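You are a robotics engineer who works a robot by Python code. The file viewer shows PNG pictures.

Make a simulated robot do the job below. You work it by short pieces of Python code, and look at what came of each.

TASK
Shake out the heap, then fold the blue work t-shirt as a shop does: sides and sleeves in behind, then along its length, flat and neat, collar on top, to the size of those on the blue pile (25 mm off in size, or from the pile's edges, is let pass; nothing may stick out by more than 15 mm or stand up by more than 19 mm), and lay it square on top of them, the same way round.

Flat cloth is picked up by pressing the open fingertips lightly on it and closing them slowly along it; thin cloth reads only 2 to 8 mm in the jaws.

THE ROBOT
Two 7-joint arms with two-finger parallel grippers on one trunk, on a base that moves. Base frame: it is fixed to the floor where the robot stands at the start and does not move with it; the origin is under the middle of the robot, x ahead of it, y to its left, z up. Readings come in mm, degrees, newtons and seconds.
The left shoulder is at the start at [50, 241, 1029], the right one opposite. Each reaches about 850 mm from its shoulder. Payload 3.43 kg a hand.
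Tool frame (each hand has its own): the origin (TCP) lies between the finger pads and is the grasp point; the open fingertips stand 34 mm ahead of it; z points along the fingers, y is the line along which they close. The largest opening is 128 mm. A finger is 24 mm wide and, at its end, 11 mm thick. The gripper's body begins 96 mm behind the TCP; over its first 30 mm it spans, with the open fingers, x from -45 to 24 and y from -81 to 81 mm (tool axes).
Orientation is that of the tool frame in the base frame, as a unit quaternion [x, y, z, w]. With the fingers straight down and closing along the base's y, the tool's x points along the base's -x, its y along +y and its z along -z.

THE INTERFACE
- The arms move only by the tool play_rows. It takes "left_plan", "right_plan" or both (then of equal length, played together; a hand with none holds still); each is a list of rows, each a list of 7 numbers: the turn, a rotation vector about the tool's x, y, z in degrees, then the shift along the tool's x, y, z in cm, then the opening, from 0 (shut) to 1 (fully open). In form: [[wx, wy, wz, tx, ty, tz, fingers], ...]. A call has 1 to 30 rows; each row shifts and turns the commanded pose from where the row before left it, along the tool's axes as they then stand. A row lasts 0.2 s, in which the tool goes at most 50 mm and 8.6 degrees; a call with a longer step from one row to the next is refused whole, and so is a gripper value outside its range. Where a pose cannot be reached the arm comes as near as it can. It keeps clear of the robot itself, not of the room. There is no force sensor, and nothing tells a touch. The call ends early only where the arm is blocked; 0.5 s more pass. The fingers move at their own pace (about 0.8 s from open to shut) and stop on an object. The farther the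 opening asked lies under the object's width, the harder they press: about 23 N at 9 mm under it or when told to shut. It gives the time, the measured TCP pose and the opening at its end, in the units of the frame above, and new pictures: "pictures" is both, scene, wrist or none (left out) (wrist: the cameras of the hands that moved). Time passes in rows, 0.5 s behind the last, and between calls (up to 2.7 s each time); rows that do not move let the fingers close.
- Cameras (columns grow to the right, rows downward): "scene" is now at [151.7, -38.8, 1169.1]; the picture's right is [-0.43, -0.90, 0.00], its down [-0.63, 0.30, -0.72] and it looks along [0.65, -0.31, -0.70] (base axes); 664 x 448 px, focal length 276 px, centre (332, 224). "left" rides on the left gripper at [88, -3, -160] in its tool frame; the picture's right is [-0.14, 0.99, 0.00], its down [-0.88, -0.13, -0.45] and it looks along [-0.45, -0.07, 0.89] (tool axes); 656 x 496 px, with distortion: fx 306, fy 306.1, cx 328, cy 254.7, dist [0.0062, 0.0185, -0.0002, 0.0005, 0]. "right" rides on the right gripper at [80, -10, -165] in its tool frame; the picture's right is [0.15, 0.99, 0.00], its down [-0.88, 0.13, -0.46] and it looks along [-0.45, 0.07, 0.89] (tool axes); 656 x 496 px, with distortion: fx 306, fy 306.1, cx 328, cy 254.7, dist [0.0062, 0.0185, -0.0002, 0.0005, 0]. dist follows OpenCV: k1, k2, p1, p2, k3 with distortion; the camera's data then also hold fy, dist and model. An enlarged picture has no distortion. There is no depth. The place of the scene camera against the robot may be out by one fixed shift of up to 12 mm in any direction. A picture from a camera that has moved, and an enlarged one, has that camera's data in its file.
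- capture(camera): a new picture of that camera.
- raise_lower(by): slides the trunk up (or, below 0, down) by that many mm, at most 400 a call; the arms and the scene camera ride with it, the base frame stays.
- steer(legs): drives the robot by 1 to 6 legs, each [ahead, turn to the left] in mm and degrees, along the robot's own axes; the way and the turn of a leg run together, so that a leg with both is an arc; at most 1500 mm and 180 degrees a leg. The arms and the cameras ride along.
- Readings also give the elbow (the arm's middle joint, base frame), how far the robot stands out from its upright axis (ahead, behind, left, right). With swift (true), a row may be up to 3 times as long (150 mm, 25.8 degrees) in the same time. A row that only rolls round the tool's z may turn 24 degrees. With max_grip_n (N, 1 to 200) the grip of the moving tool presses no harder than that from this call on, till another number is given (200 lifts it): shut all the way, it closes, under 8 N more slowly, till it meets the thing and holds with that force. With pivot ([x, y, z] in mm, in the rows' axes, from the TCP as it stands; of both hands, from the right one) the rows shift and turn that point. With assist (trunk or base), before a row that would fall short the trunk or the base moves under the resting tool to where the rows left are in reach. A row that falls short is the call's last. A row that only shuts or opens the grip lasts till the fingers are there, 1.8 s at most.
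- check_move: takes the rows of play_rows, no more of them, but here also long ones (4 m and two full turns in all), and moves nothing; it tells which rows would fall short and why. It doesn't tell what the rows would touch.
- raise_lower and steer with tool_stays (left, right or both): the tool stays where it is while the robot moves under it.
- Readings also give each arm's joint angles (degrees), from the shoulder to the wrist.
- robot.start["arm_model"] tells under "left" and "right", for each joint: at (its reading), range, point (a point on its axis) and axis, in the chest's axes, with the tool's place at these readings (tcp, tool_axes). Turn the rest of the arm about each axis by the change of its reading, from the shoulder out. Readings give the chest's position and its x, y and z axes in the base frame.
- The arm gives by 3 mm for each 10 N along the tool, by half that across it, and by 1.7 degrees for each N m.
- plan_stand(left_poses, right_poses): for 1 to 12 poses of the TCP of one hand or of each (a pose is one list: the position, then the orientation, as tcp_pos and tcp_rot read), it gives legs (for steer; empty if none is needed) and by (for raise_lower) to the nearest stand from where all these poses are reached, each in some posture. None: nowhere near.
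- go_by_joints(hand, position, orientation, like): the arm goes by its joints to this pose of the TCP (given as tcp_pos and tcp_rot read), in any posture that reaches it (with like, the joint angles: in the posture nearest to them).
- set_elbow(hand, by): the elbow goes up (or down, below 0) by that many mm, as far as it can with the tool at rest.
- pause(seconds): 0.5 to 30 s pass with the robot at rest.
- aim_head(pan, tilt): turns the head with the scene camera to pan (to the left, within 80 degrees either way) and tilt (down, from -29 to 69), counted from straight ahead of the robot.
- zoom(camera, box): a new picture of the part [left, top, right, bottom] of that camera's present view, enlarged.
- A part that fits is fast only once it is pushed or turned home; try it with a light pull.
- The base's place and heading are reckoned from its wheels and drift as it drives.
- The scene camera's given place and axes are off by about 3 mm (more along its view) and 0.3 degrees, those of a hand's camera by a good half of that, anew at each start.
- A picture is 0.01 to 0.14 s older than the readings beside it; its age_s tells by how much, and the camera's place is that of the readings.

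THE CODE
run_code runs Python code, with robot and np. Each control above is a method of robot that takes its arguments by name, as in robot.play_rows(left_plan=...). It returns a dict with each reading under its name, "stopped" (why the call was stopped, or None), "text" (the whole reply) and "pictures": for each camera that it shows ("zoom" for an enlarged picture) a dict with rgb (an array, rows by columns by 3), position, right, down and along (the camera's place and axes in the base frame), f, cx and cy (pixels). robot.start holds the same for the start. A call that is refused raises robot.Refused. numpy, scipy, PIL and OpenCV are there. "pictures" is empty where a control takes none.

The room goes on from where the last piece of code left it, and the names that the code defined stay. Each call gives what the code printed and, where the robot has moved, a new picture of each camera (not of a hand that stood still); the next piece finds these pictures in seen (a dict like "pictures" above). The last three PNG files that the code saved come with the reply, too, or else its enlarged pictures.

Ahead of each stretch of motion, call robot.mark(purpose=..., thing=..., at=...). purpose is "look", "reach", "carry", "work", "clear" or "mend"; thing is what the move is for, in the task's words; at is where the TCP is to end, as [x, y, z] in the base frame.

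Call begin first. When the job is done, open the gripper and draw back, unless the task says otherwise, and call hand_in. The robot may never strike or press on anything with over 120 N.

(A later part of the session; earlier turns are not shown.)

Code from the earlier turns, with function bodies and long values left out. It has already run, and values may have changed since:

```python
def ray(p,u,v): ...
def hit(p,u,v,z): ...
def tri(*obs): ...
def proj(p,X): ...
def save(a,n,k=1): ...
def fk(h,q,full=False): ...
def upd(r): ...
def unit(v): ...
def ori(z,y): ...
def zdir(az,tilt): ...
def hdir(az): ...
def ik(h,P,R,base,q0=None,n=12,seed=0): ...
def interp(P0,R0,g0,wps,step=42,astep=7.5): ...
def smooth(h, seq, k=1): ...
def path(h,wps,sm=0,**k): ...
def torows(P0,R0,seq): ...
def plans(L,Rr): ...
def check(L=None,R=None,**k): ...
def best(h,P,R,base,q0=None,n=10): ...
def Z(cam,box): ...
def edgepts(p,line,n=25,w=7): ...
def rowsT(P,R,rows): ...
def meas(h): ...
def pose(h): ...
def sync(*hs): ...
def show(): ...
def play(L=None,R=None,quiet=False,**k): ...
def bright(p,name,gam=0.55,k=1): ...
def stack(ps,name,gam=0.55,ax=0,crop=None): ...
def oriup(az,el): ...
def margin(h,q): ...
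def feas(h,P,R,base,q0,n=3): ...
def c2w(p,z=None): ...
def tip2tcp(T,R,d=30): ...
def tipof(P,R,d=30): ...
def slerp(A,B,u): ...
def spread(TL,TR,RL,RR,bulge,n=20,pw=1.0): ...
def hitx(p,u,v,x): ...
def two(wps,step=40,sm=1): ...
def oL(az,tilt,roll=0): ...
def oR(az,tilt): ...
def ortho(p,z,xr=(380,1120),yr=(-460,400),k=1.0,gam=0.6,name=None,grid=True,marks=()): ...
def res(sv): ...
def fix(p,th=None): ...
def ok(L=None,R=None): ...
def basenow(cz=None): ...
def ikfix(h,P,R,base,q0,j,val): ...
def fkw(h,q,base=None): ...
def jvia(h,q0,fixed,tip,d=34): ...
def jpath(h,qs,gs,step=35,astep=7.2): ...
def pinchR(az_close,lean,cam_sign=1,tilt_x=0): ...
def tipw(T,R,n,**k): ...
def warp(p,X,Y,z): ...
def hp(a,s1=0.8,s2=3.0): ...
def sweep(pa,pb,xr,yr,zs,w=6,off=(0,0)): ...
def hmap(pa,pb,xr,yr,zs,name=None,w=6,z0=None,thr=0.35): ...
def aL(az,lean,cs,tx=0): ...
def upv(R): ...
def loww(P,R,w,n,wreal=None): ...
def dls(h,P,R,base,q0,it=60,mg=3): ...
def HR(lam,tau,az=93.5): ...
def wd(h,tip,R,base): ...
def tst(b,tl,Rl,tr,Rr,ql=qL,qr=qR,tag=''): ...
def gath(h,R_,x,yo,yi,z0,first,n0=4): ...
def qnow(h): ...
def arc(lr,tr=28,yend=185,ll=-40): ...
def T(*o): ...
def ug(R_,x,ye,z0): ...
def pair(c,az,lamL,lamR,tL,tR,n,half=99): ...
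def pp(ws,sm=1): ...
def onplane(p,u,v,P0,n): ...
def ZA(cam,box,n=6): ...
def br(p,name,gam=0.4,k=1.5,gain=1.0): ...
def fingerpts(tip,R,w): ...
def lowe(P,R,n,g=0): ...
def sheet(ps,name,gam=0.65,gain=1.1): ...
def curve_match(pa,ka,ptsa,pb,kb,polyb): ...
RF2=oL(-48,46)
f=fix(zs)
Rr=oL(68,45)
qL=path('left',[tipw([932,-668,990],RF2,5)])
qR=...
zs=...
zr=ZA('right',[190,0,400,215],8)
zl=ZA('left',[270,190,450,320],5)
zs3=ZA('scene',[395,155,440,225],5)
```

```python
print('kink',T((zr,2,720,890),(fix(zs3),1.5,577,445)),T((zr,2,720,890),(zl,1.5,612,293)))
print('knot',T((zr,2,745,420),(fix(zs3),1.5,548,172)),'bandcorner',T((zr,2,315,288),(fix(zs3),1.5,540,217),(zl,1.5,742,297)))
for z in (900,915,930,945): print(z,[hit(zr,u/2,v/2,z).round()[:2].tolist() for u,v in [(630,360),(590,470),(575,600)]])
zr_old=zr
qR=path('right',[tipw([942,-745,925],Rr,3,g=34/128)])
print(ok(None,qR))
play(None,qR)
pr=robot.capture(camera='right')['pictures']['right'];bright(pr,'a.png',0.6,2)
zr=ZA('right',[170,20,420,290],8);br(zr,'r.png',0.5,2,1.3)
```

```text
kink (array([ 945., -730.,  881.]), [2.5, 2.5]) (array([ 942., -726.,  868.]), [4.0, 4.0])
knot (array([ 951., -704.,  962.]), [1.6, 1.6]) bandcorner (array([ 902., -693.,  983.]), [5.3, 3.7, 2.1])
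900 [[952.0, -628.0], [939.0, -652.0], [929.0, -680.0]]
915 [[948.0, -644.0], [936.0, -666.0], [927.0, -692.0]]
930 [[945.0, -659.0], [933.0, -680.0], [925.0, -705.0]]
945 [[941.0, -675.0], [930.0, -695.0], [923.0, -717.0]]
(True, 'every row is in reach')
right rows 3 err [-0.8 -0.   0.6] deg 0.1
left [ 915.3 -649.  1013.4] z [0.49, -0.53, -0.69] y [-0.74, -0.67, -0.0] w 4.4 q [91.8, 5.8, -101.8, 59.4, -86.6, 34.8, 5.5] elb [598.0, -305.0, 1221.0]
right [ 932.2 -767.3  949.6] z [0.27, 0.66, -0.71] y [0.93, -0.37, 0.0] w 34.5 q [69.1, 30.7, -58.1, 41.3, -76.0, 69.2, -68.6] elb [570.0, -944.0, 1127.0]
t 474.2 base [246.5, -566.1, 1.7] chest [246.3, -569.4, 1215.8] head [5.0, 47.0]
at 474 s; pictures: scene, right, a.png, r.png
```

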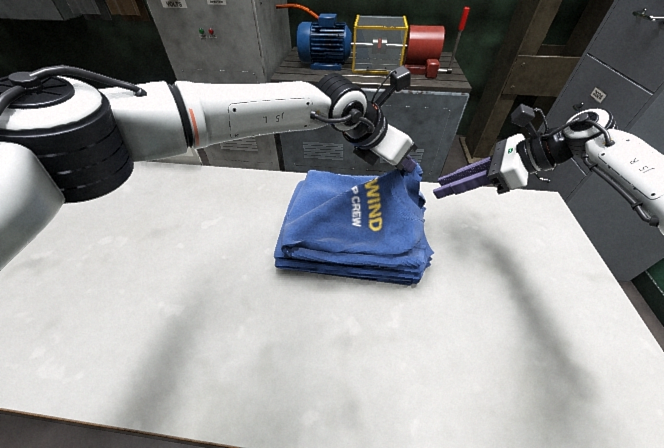

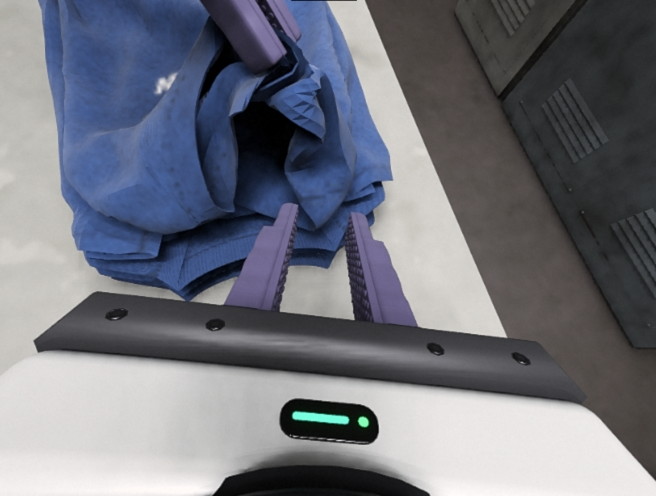

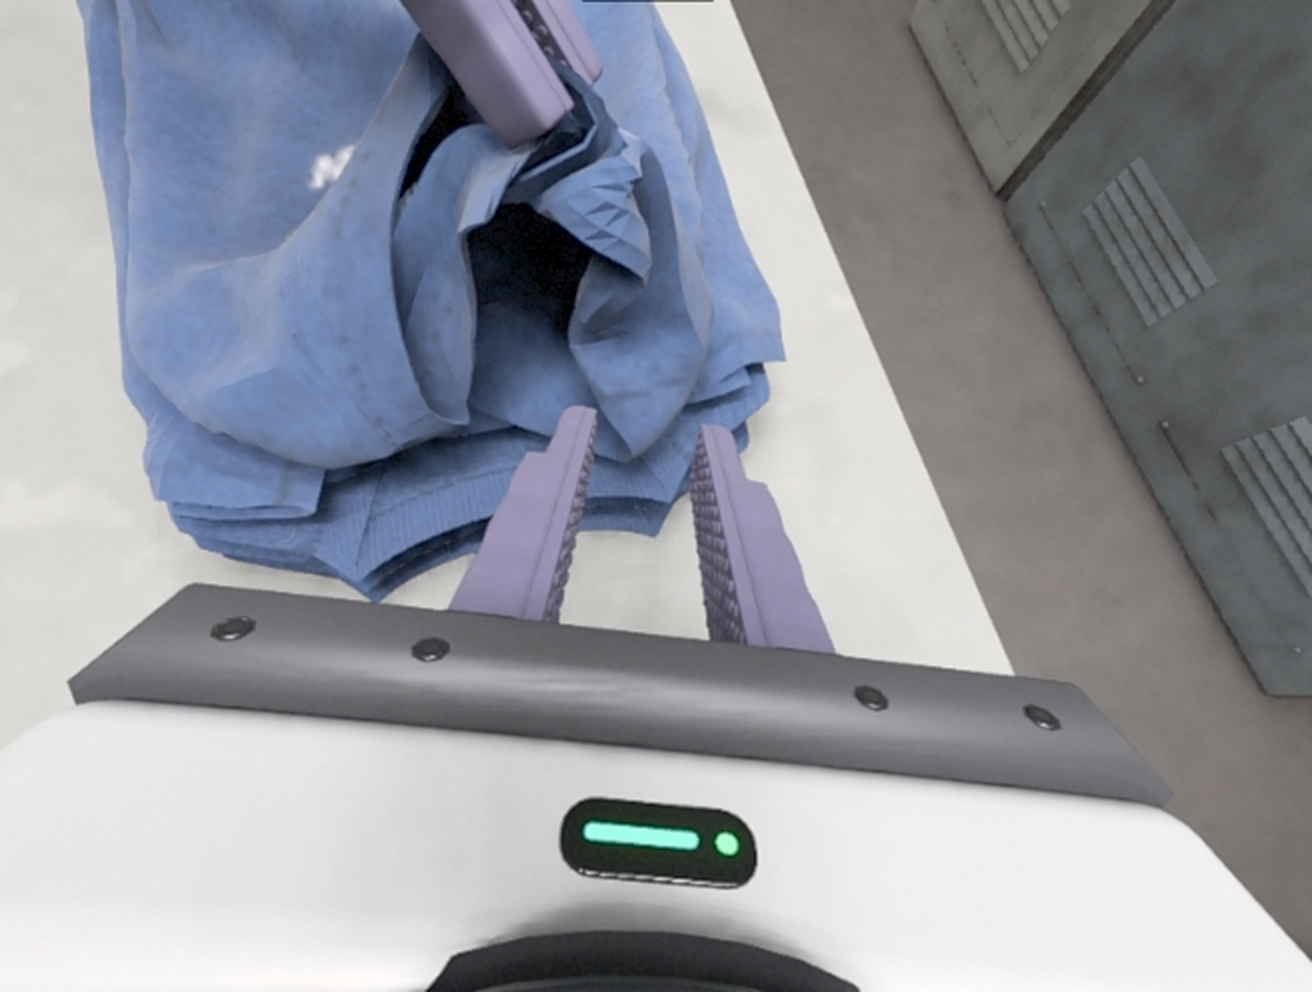

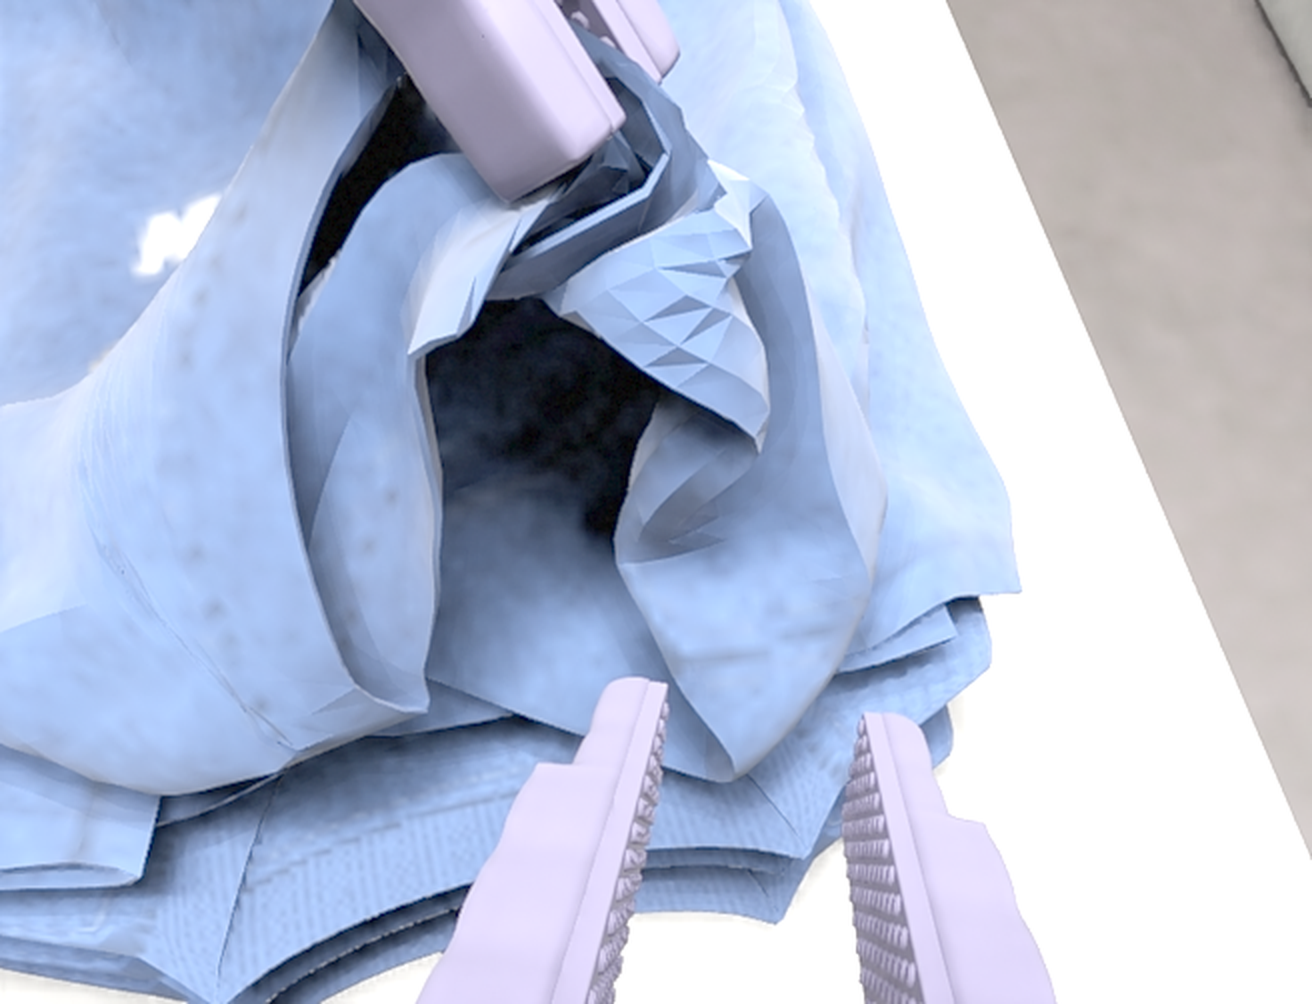

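```python
for nm,a,b in [('kink',(720,890),(735,775)),('c90',(578,603),(620,564)),('facet',(638,577),(675,543)),('c60',(600,435),(642,440)),('knotlow',(742,432),(760,452)),('knotL',(500,253),(557,310)),('J',(400,238),(487,298)),('bandc',(315,288),(410,357)),('outer',(908,535),(888,495)),('Nnear',(347,795),(428,712)),('Jnear',(188,832),(295,750)),('hemflap',(1078,686),(1020,592)),('stitch',(660,725),(688,657))]:
    print(nm,T((zr_old,2,*a),(zr,2,*b)))
curve_match(zr_old,2,[(630,365),(600,435),(585,500),(573,560)],zr,2,[(665,388),(642,440),(625,490),(615,540),(620,564)])
```

```text
kink (array([ 946., -726.,  868.]), [0.4, 0.4])
c90 (array([ 927., -694.,  916.]), [0.1, 0.1])
facet (array([ 938., -694.,  920.]), [0.7, 0.7])
c60 (array([ 934., -685.,  941.]), [0.2, 0.2])
knotlow (array([ 951., -703.,  957.]), [0.0, 0.0])
knotL (array([ 923., -676.,  966.]), [0.3, 0.3])
J (array([ 911., -672.,  967.]), [0.8, 0.8])
bandc (array([ 898., -690.,  976.]), [0.1, 0.1])
outer (array([ 990., -684.,  908.]), [0.1, 0.1])
Nnear (array([ 882., -704.,  889.]), [0.0, 0.0])
Jnear (array([ 855., -709.,  895.]), [0.3, 0.3])
hemflap (array([1038., -688.,  856.]), [0.0, 0.0])
stitch (array([ 938., -710.,  902.]), [0.3, 0.3])
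(630, 365) [665. 388.] [ 939.6 -681.5  950.2] [0.0, 0.0]
(600, 435) [641. 444.] [ 933.4 -687.9  944.5] [0.1, 0.1]
(585, 500) [626. 486.] [ 930.9 -685.9  929.8] [0.0, 0.0]
(573, 560) [616. 536.] [ 926.7 -694.7  927.2] [0.0, 0.0]
at 474 s; pictures: none, as the robot has not moved
```

```python
Re=oL(50,46);ez=Re.apply([0,0,1]);ec=Re.apply([0,1,0]);E=np.array([928,-693,921.]);Pin=E+19*ez-5*ec
qR=path('right',[tipw(Pin+21*ec-30*ez,Re,4,g=42/128),tipw(Pin+21*ec,Re,3,g=42/128)])
print(Pin,ok(None,qR))
play(None,qR)
zr=ZA('right',[200,80,440,320],5);br(zr,'r.png',0.5,2,1.3)
```

```text
[ 933.  -679.3  907.8] (True, 'every row is in reach')
right rows 7 err [-0.9 -0.1  0.3] deg 0.2
left [ 915.4 -649.  1013.5] z [0.49, -0.53, -0.69] y [-0.74, -0.67, -0.0] w 4.4 q [91.8, 5.8, -101.8, 59.4, -86.6, 34.8, 5.5] elb [598.0, -305.0, 1221.0]
right [ 932.4 -711.7  931.7] z [0.46, 0.55, -0.69] y [0.76, -0.65, -0.0] w 42.3 q [63.7, 35.3, -64.8, 65.9, -91.6, 47.6, -30.3] elb [549.0, -965.0, 1107.0]
t 476.4 base [246.6, -566.1, 1.7] chest [246.4, -569.4, 1215.8] head [5.0, 47.0]
at 477 s; pictures: scene, right, r.png
```

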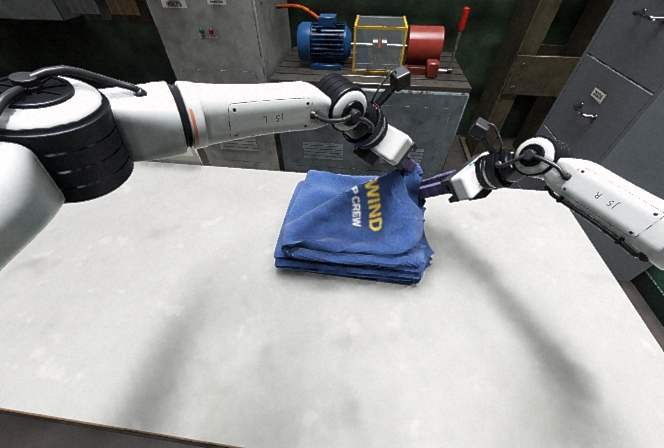

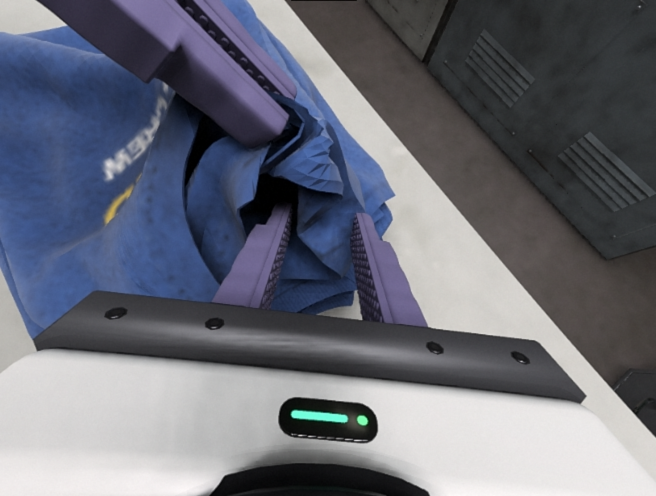

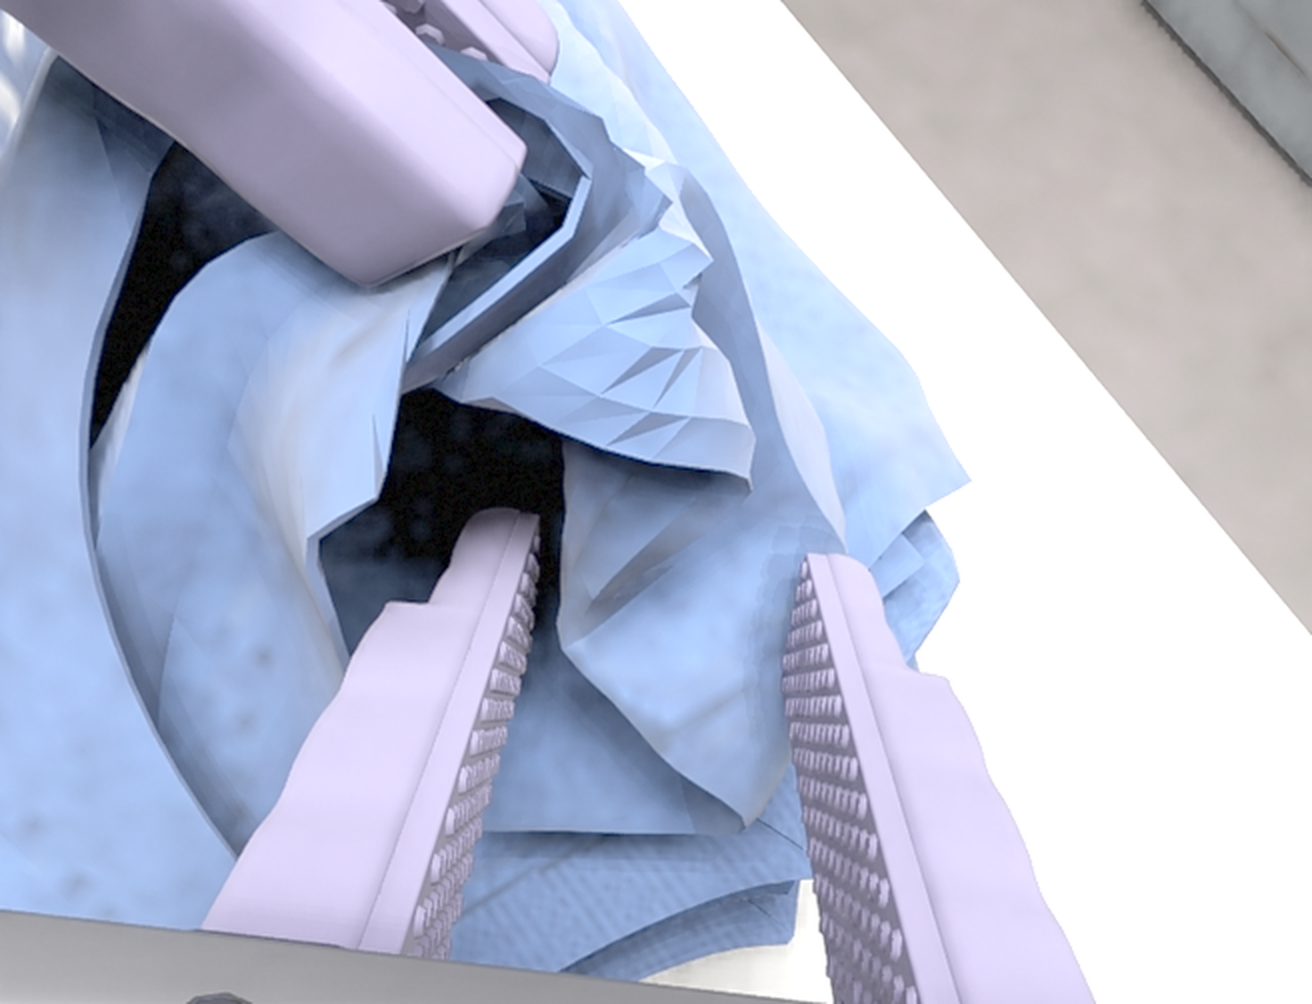

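```python
Pc=Pin+10*ec+[1,1,6]
qR=path('right',[tipw(Pin+20*ec+[1,1,6],Re,1,g=40/128),tipw(Pc,Re,4,g=0),tipw(Pc,Re,2,g=0)])
play(None,qR)
zr=ZA('right',[200,80,440,320],5);br(zr,'r.png',0.5,2,1.3)
```

```text
right rows 7 err [-0.9 -0.1  0.9] deg 0.4
left [ 915.4 -648.9 1013.4] z [0.49, -0.53, -0.69] y [-0.74, -0.67, -0.0] w 4.4 q [91.8, 5.8, -101.8, 59.4, -86.6, 34.8, 5.5] elb [598.0, -305.0, 1221.0]
right [ 925.  -703.6  938.3] z [0.46, 0.55, -0.69] y [0.76, -0.65, -0.0] w 2.9 q [64.0, 36.2, -65.6, 69.4, -93.4, 47.4, -26.5] elb [547.0, -970.0, 1109.0]
t 478.1 base [246.5, -566.1, 1.7] chest [246.4, -569.4, 1215.8] head [5.0, 47.0]
at 478 s; pictures: scene, right, r.png
```

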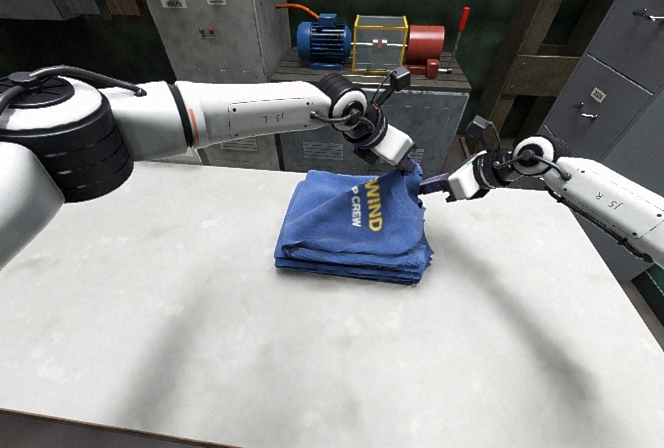

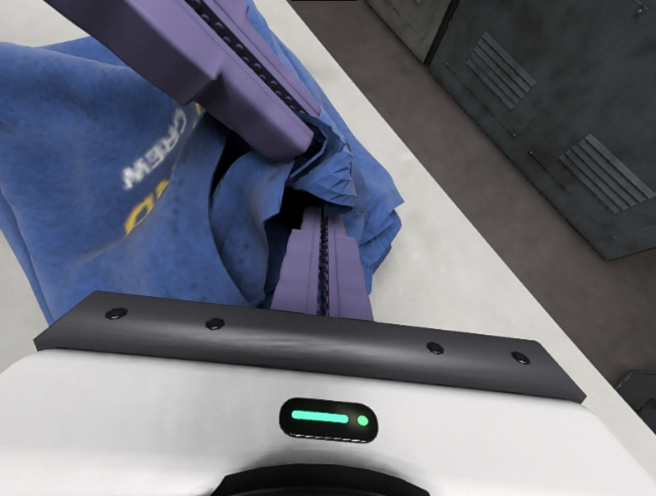

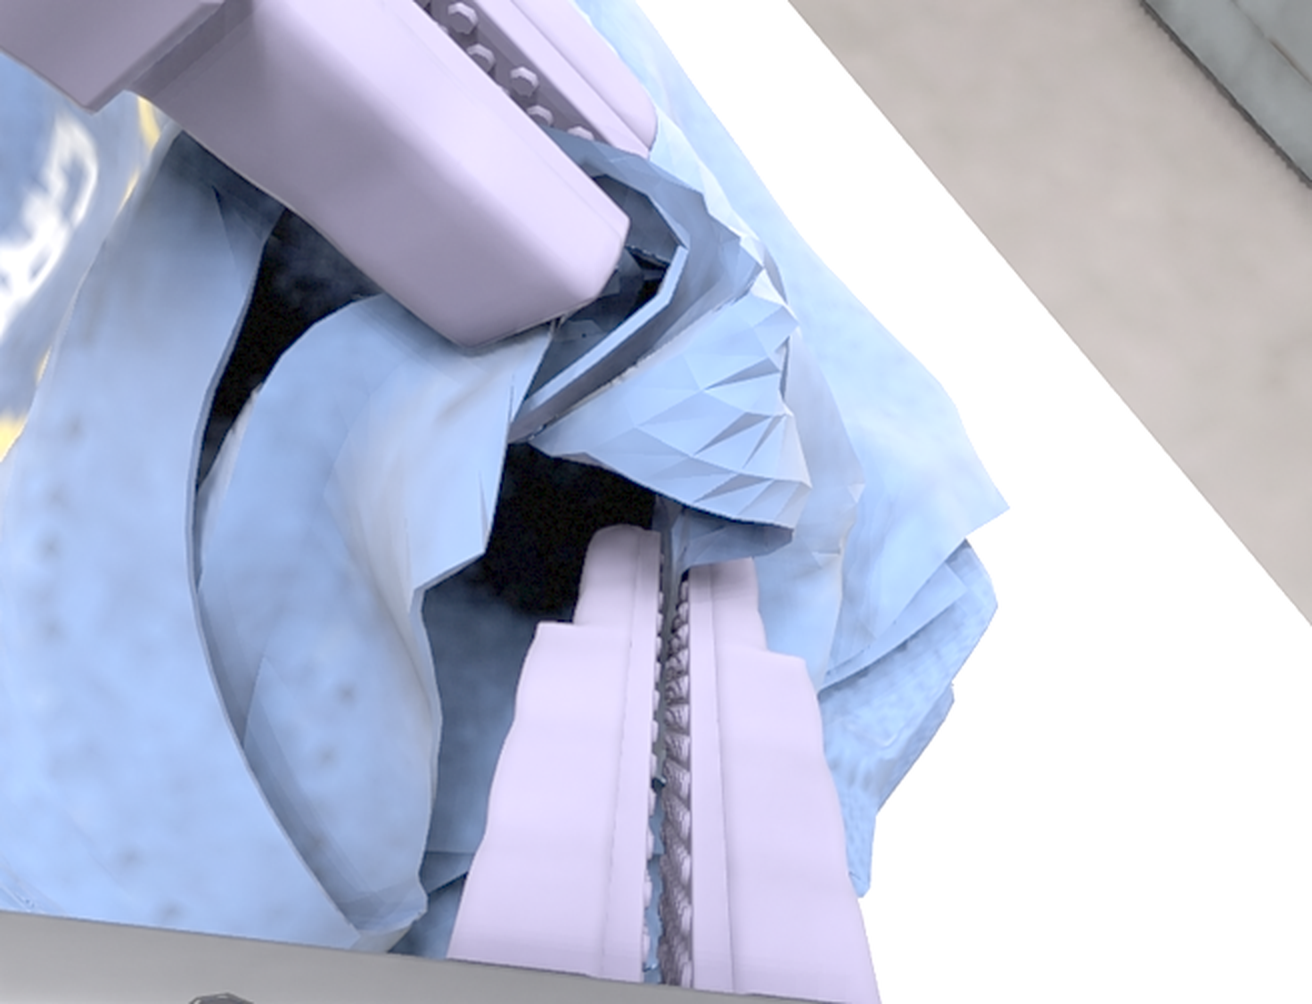

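```python
Re2=oL(44,47)
qR=path('right',[tipw([965,-692,915],oL(48,46),3),tipw([998,-702,908],Re2,4),tipw([998,-702,908],Re2,8)])
qL=path('left',[tipw([925,-676,965],RF2,3),tipw([918,-688,928],RF2,4),tipw([918,-688,928],RF2,2,g=36/128),tipw([895,-668,965],RF2,2),tipw([820,-660,975],oL(-50,30),4)])
print(ok(qL,qR))
if ok(qL,qR)[0]:
    robot.mark(purpose='mend',thing='far shoulder of the t-shirt',at=[float(v) for v in qR[-1][0]])
    play(qL,qR)
    pr=robot.capture(camera='right')['pictures']['right'];bright(pr,'a.png',0.6,2)
    pl=robot.capture(camera='left')['pictures']['left'];bright(pl,'l.png',0.8,2)
    zs=ZA('scene',[265,150,455,290],4);br(zs,'s.png',0.7,2,1.0)
```

```text
(True, 'every row is in reach')
left rows 15 err [-0.4  1.4  0.5] deg 0.1
right rows 15 err [-1.3 -0.2  0.5] deg 0.2
left [ 808.7 -645.6 1004.9] z [0.32, -0.38, -0.87] y [-0.77, -0.64, -0.0] w 36.4 q [100.5, 7.5, -106.5, 77.9, -86.6, 49.0, 20.2] elb [593.0, -296.0, 1269.0]
right [ 978.8 -719.5  931.7] z [0.53, 0.51, -0.68] y [0.69, -0.72, 0.0] w 2.9 q [66.1, 28.5, -64.1, 52.5, -91.8, 45.3, -32.2] elb [569.0, -932.0, 1112.0]
t 482.0 base [246.5, -566.1, 1.7] chest [246.4, -569.3, 1217.6] head [5.0, 47.0]
at 482 s; pictures: scene, right, left, a.png, l.png, s.png
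```

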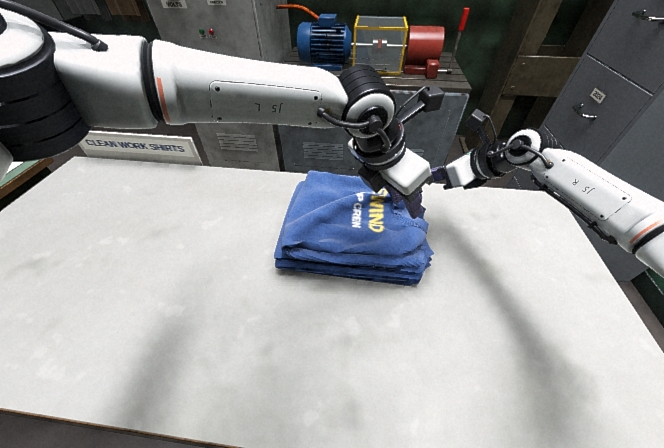

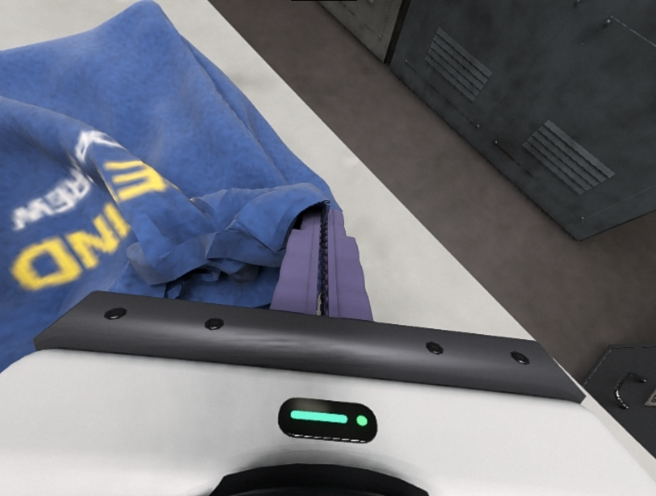

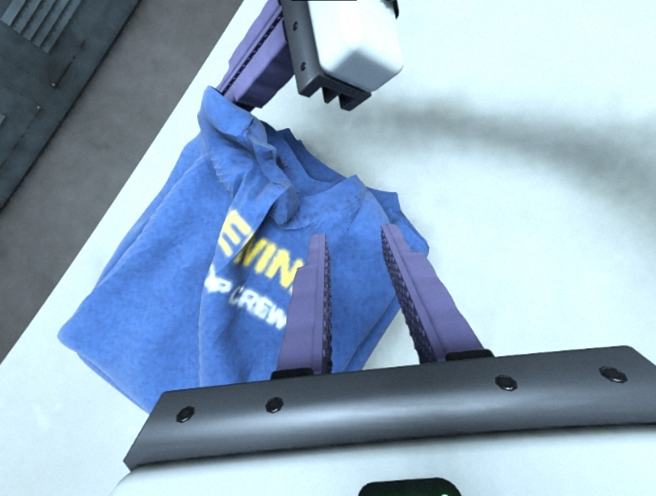

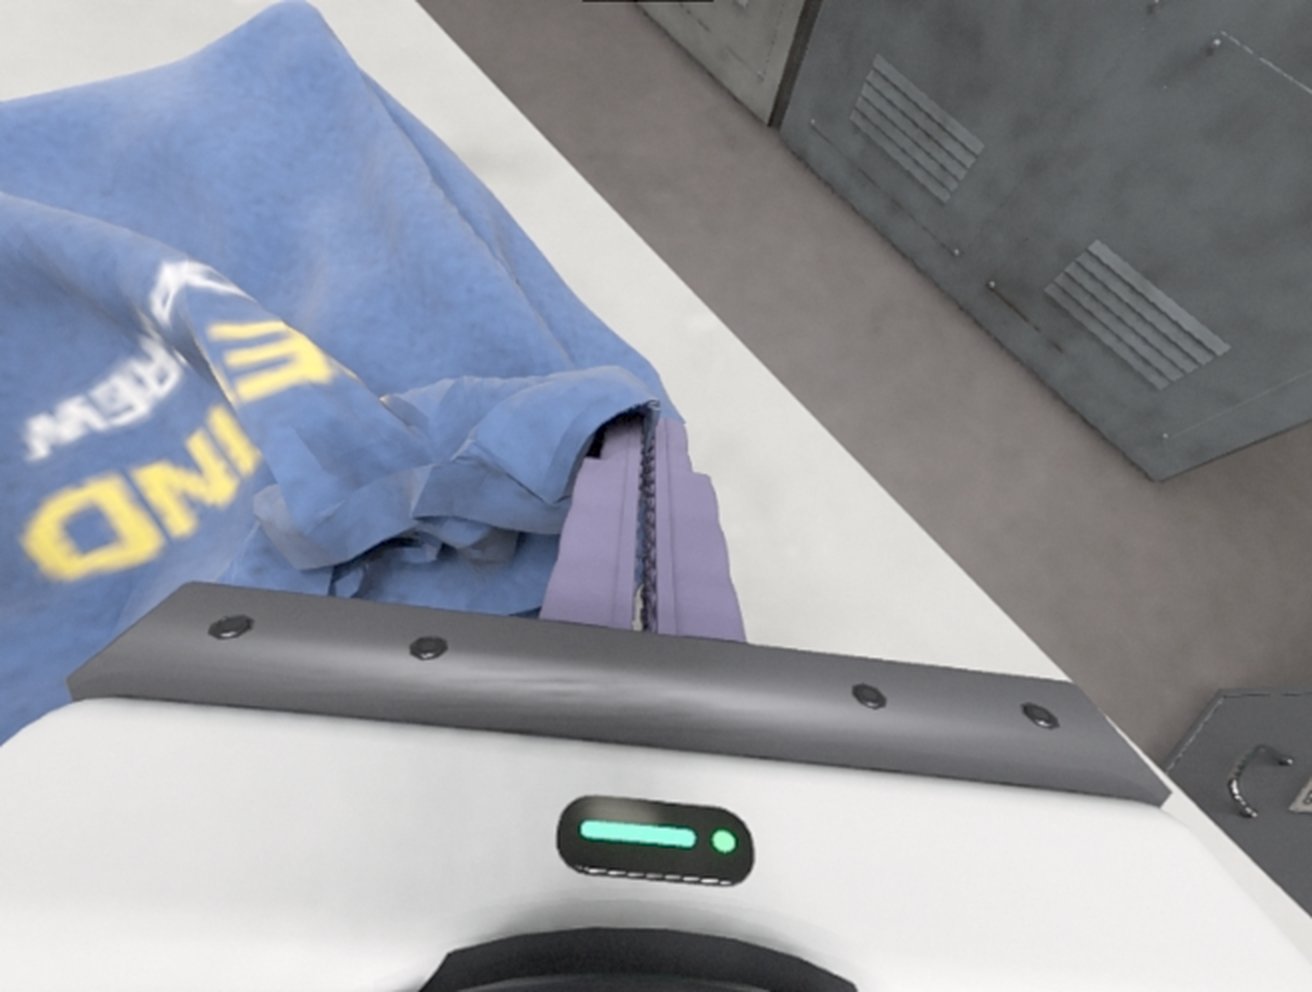

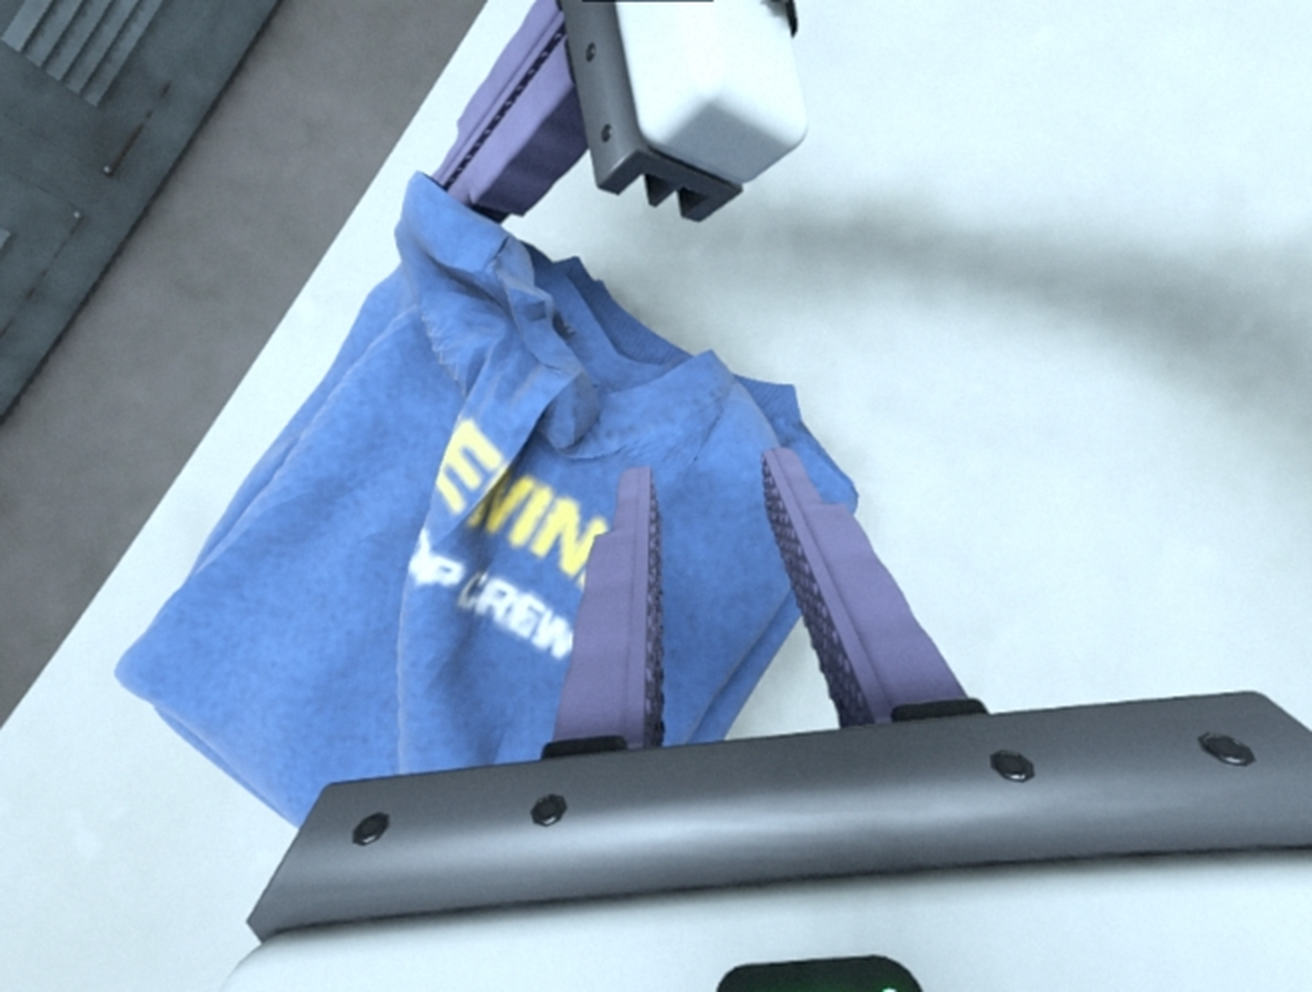

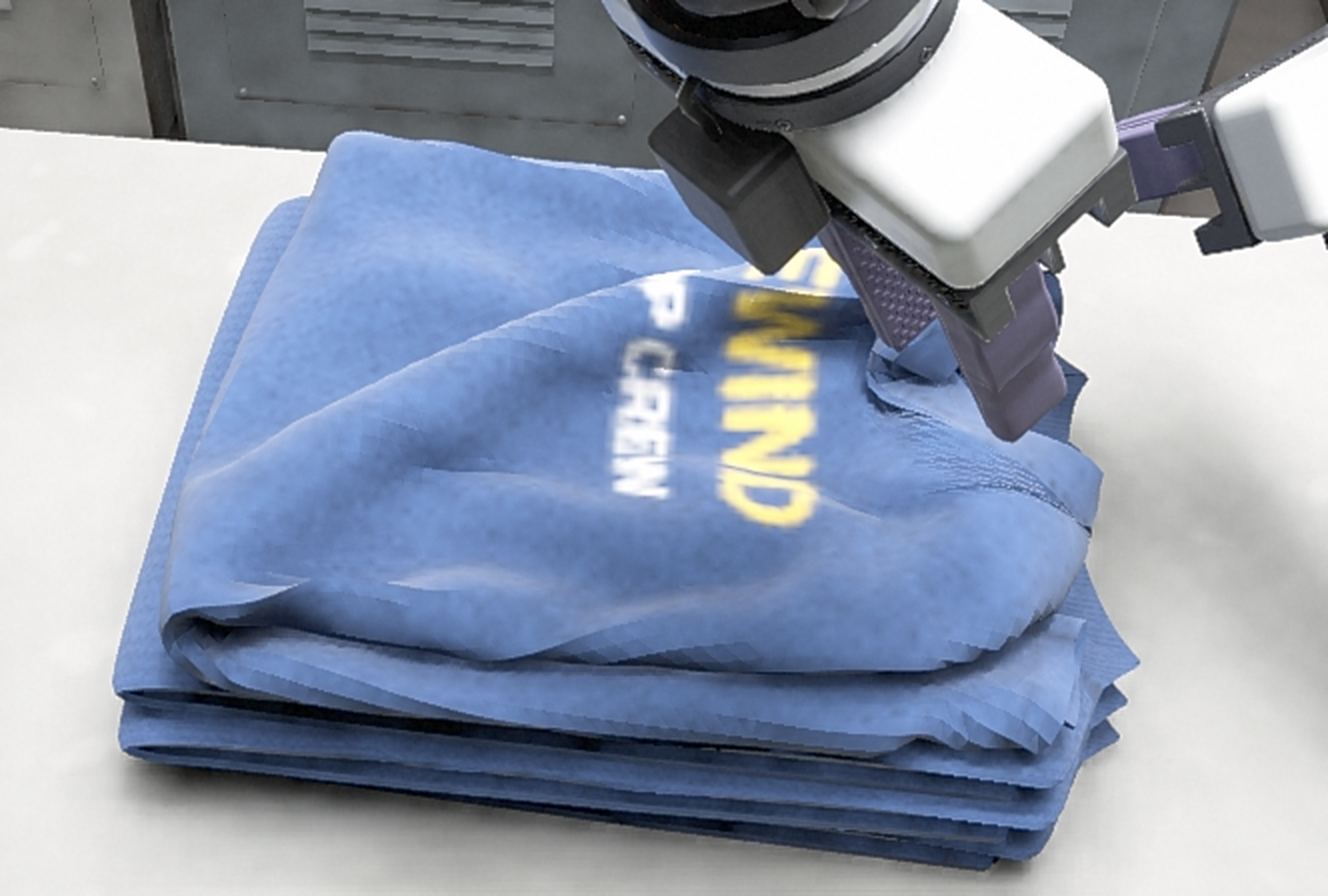

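```python
ortho(pl,888,(720,1080),(-780,-360),2.4,gam=0.8,name='o.png')
zl=ZA('left',[190,80,450,300],6);br(zl,'l.png',0.85,2,1.0)
zr=ZA('right',[100,150,350,320],6);br(zr,'r.png',0.55,2,1.2)
```

```text
at 482 s; pictures: o.png, l.png, r.png
```

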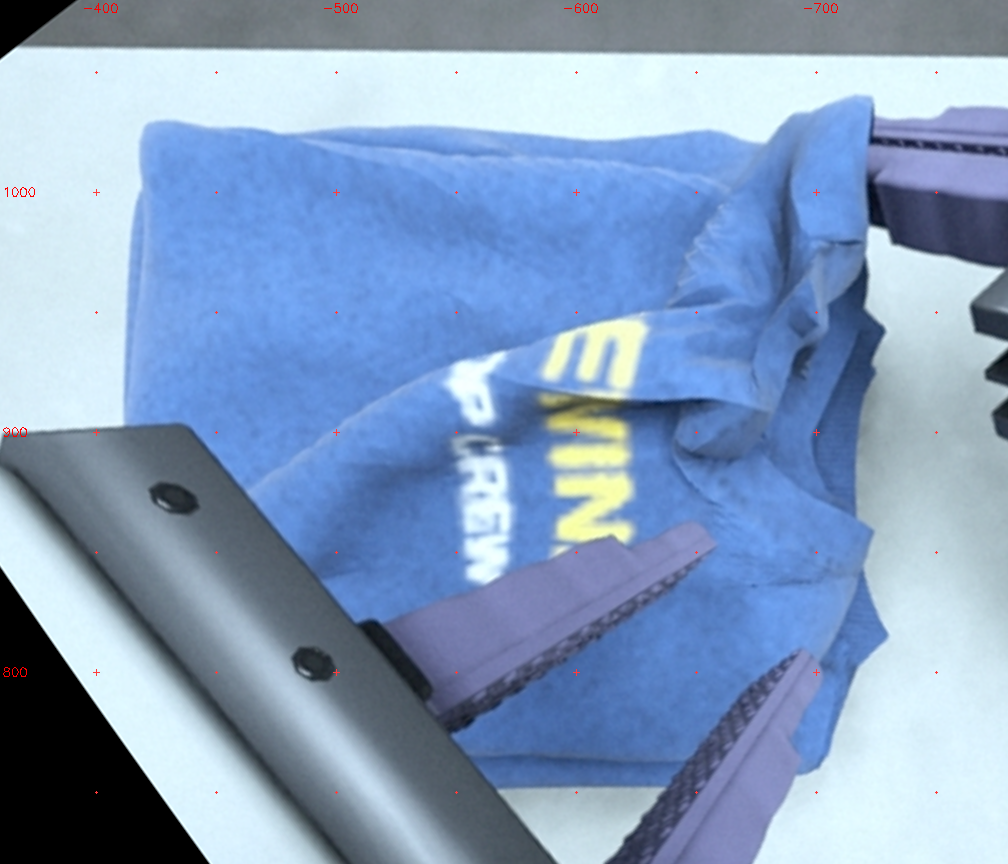

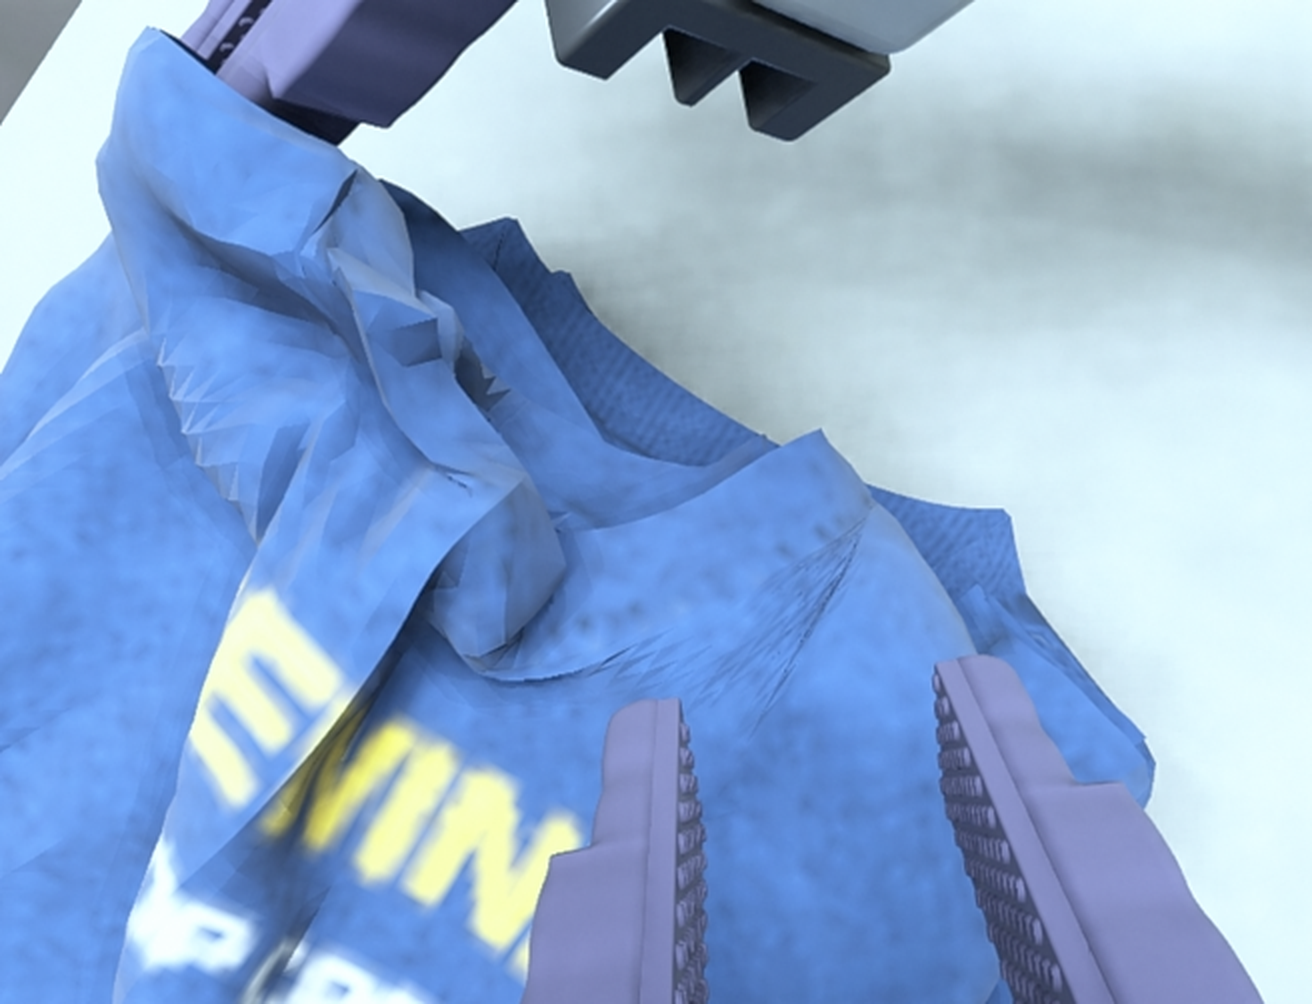

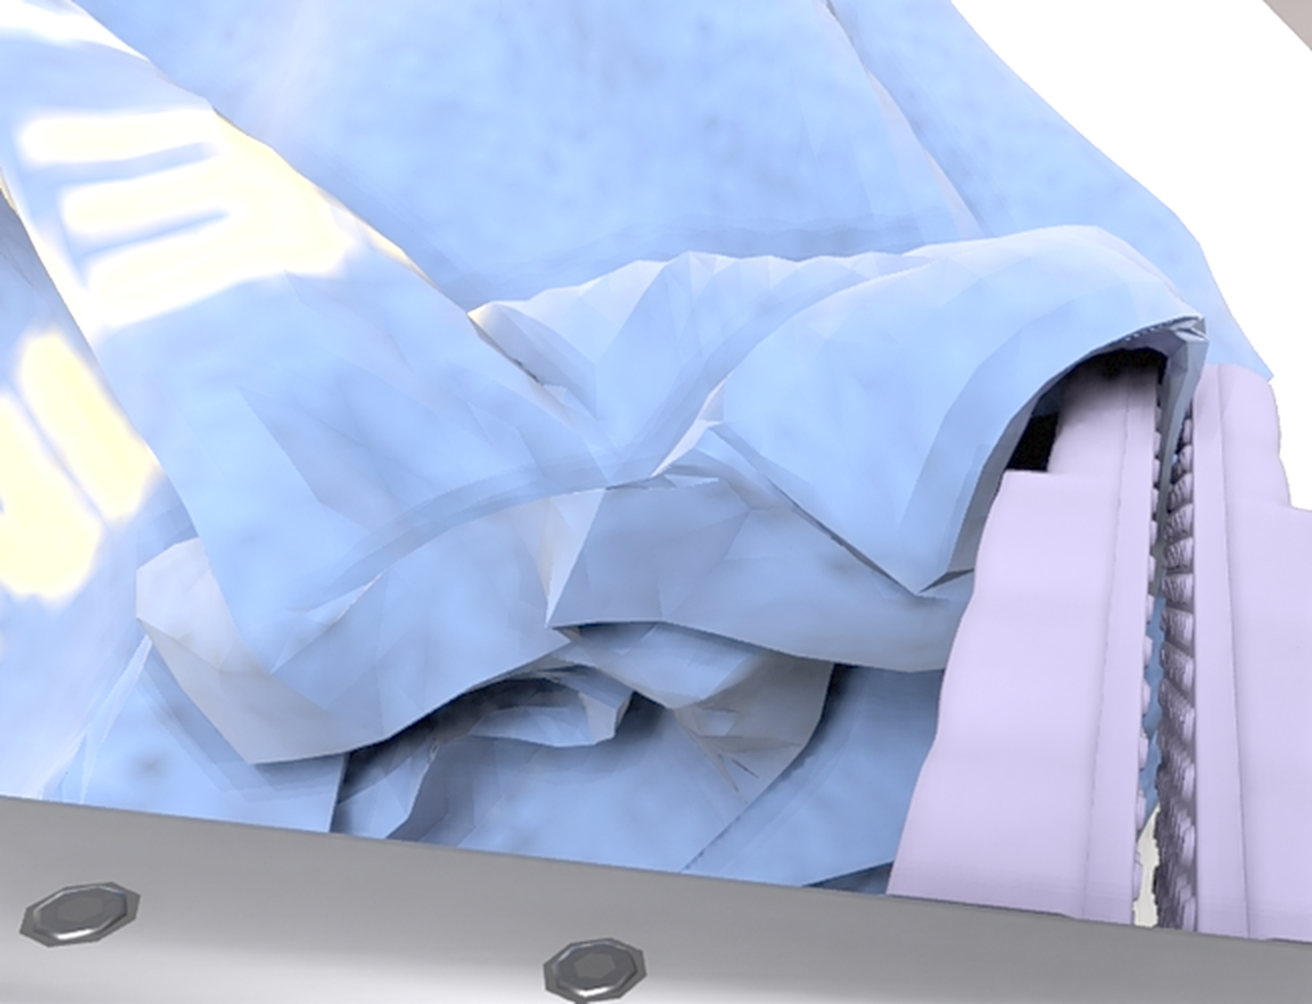

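```python
f=fix(zs)
print("N'",T((f,2,1103,478),(zl,2,822,429)),"J'",T((f,2,1090,528),(zl,2,872,497)))
curve_match(f,2,[(1085,555),(1072,585),(1050,612)],zl,2,[(872,497),(905,540),(935,580),(972,645),(1000,700)])
print('far J',T((zr,2,920,592),(zl,2,357,170)),'far N',T((zr,2,945,668),(zl,2,400,205)))
zs4=ZA('scene',[385,215,440,270],6);br(zs4,'s.png',0.7,1.5,1.0)
RM=pinchR(42,24,-1,28);print(RM.as_matrix().round(2).T,np.degrees((pose('left')[1].inv()*RM).magnitude()))
q=path('left',[loww([808,-732,885],RM,32,6)]);print(ok(q,None))
```

```text
N' (array([ 858., -724.,  891.]), [0.1, 0.1]) J' (array([ 842., -719.,  882.]), [0.1, 0.1])
(1085, 555) [888. 518.] [ 837.  -719.3  873.1] [0.0, 0.0]
(1072, 585) [933. 577.] [ 821.3 -712.9  874.3] [0.0, 0.0]
(1050, 612) [976. 653.] [ 804.2 -702.6  879. ] [0.0, 0.0]
far J (array([ 954., -708.,  934.]), [0.3, 0.3]) far N (array([ 954., -711.,  914.]), [0.7, 0.7])
[[ 0.5 -0.8  0.4]
 [-0.7 -0.6 -0.4]
 [ 0.6 -0.1 -0.8]] 24.19830180864486
(True, 'every row is in reach')
at 482 s; pictures: scene, s.png
```

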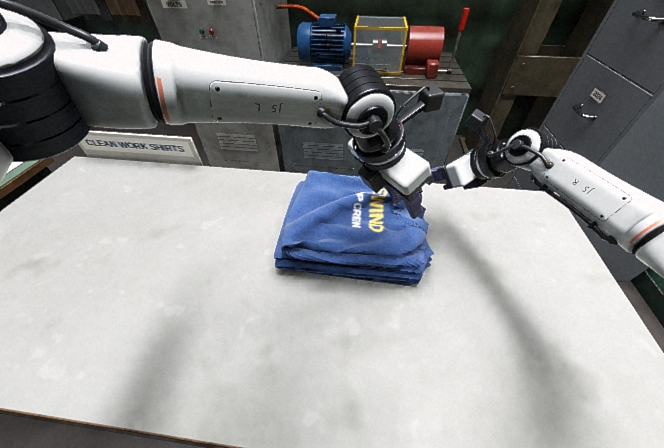

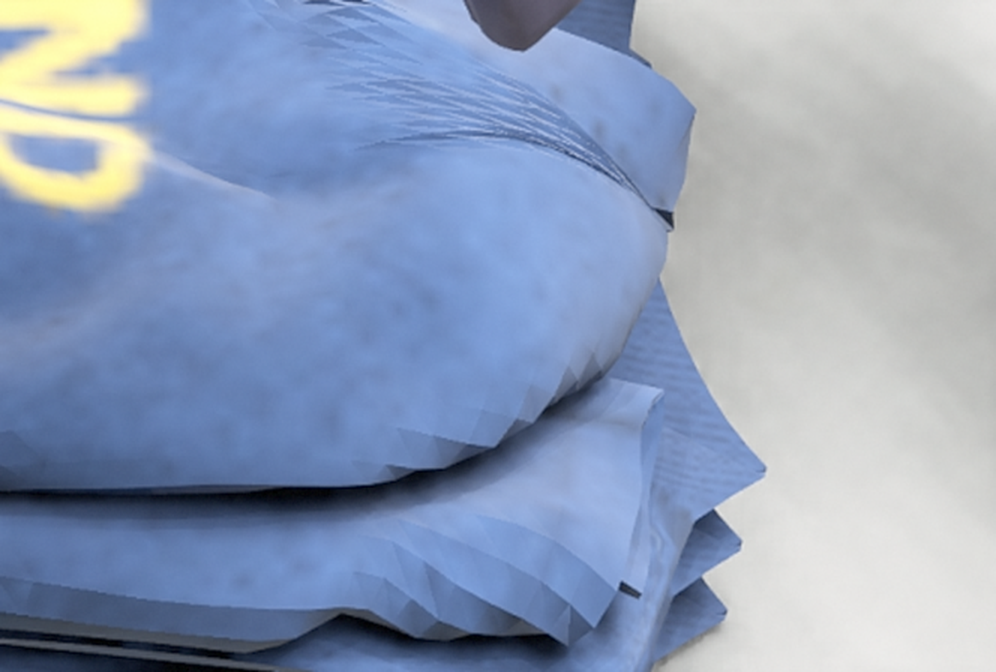

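```python
qL=path('left',[loww([826,-731,905],RM,42,5),loww([840,-731,869],RM,42,3),loww([850,-719,871],RM,0,5,2),loww([850,-719,871],RM,0,1,2)])
print(ok(qL,None))
if ok(qL,None)[0]:
    robot.mark(purpose='mend',thing='near neck point of the t-shirt',at=[float(v) for v in qL[-1][0]])
    play(qL,None)
    pl=robot.capture(camera='left')['pictures']['left'];bright(pl,'l.png',0.8,2)
```

```text
(True, 'every row is in reach')
left rows 14 err [1.2 1.6 1. ] deg 0.4
left [ 832.1 -713.1  899.8] z [0.58, -0.1, -0.81] y [-0.68, -0.61, -0.41] w 3.6 q [86.7, -18.0, -114.2, 55.3, -117.4, 55.9, 34.6] elb [580.0, -430.0, 1193.0]
right [ 978.7 -719.4  931.9] z [0.53, 0.51, -0.68] y [0.69, -0.72, 0.0] w 2.9 q [66.1, 28.5, -64.1, 52.5, -91.9, 45.3, -32.2] elb [569.0, -932.0, 1112.0]
t 485.0 base [246.6, -566.1, 1.7] chest [246.1, -569.2, 1217.3] head [5.0, 47.0]
at 485 s; pictures: scene, left, l.png
```

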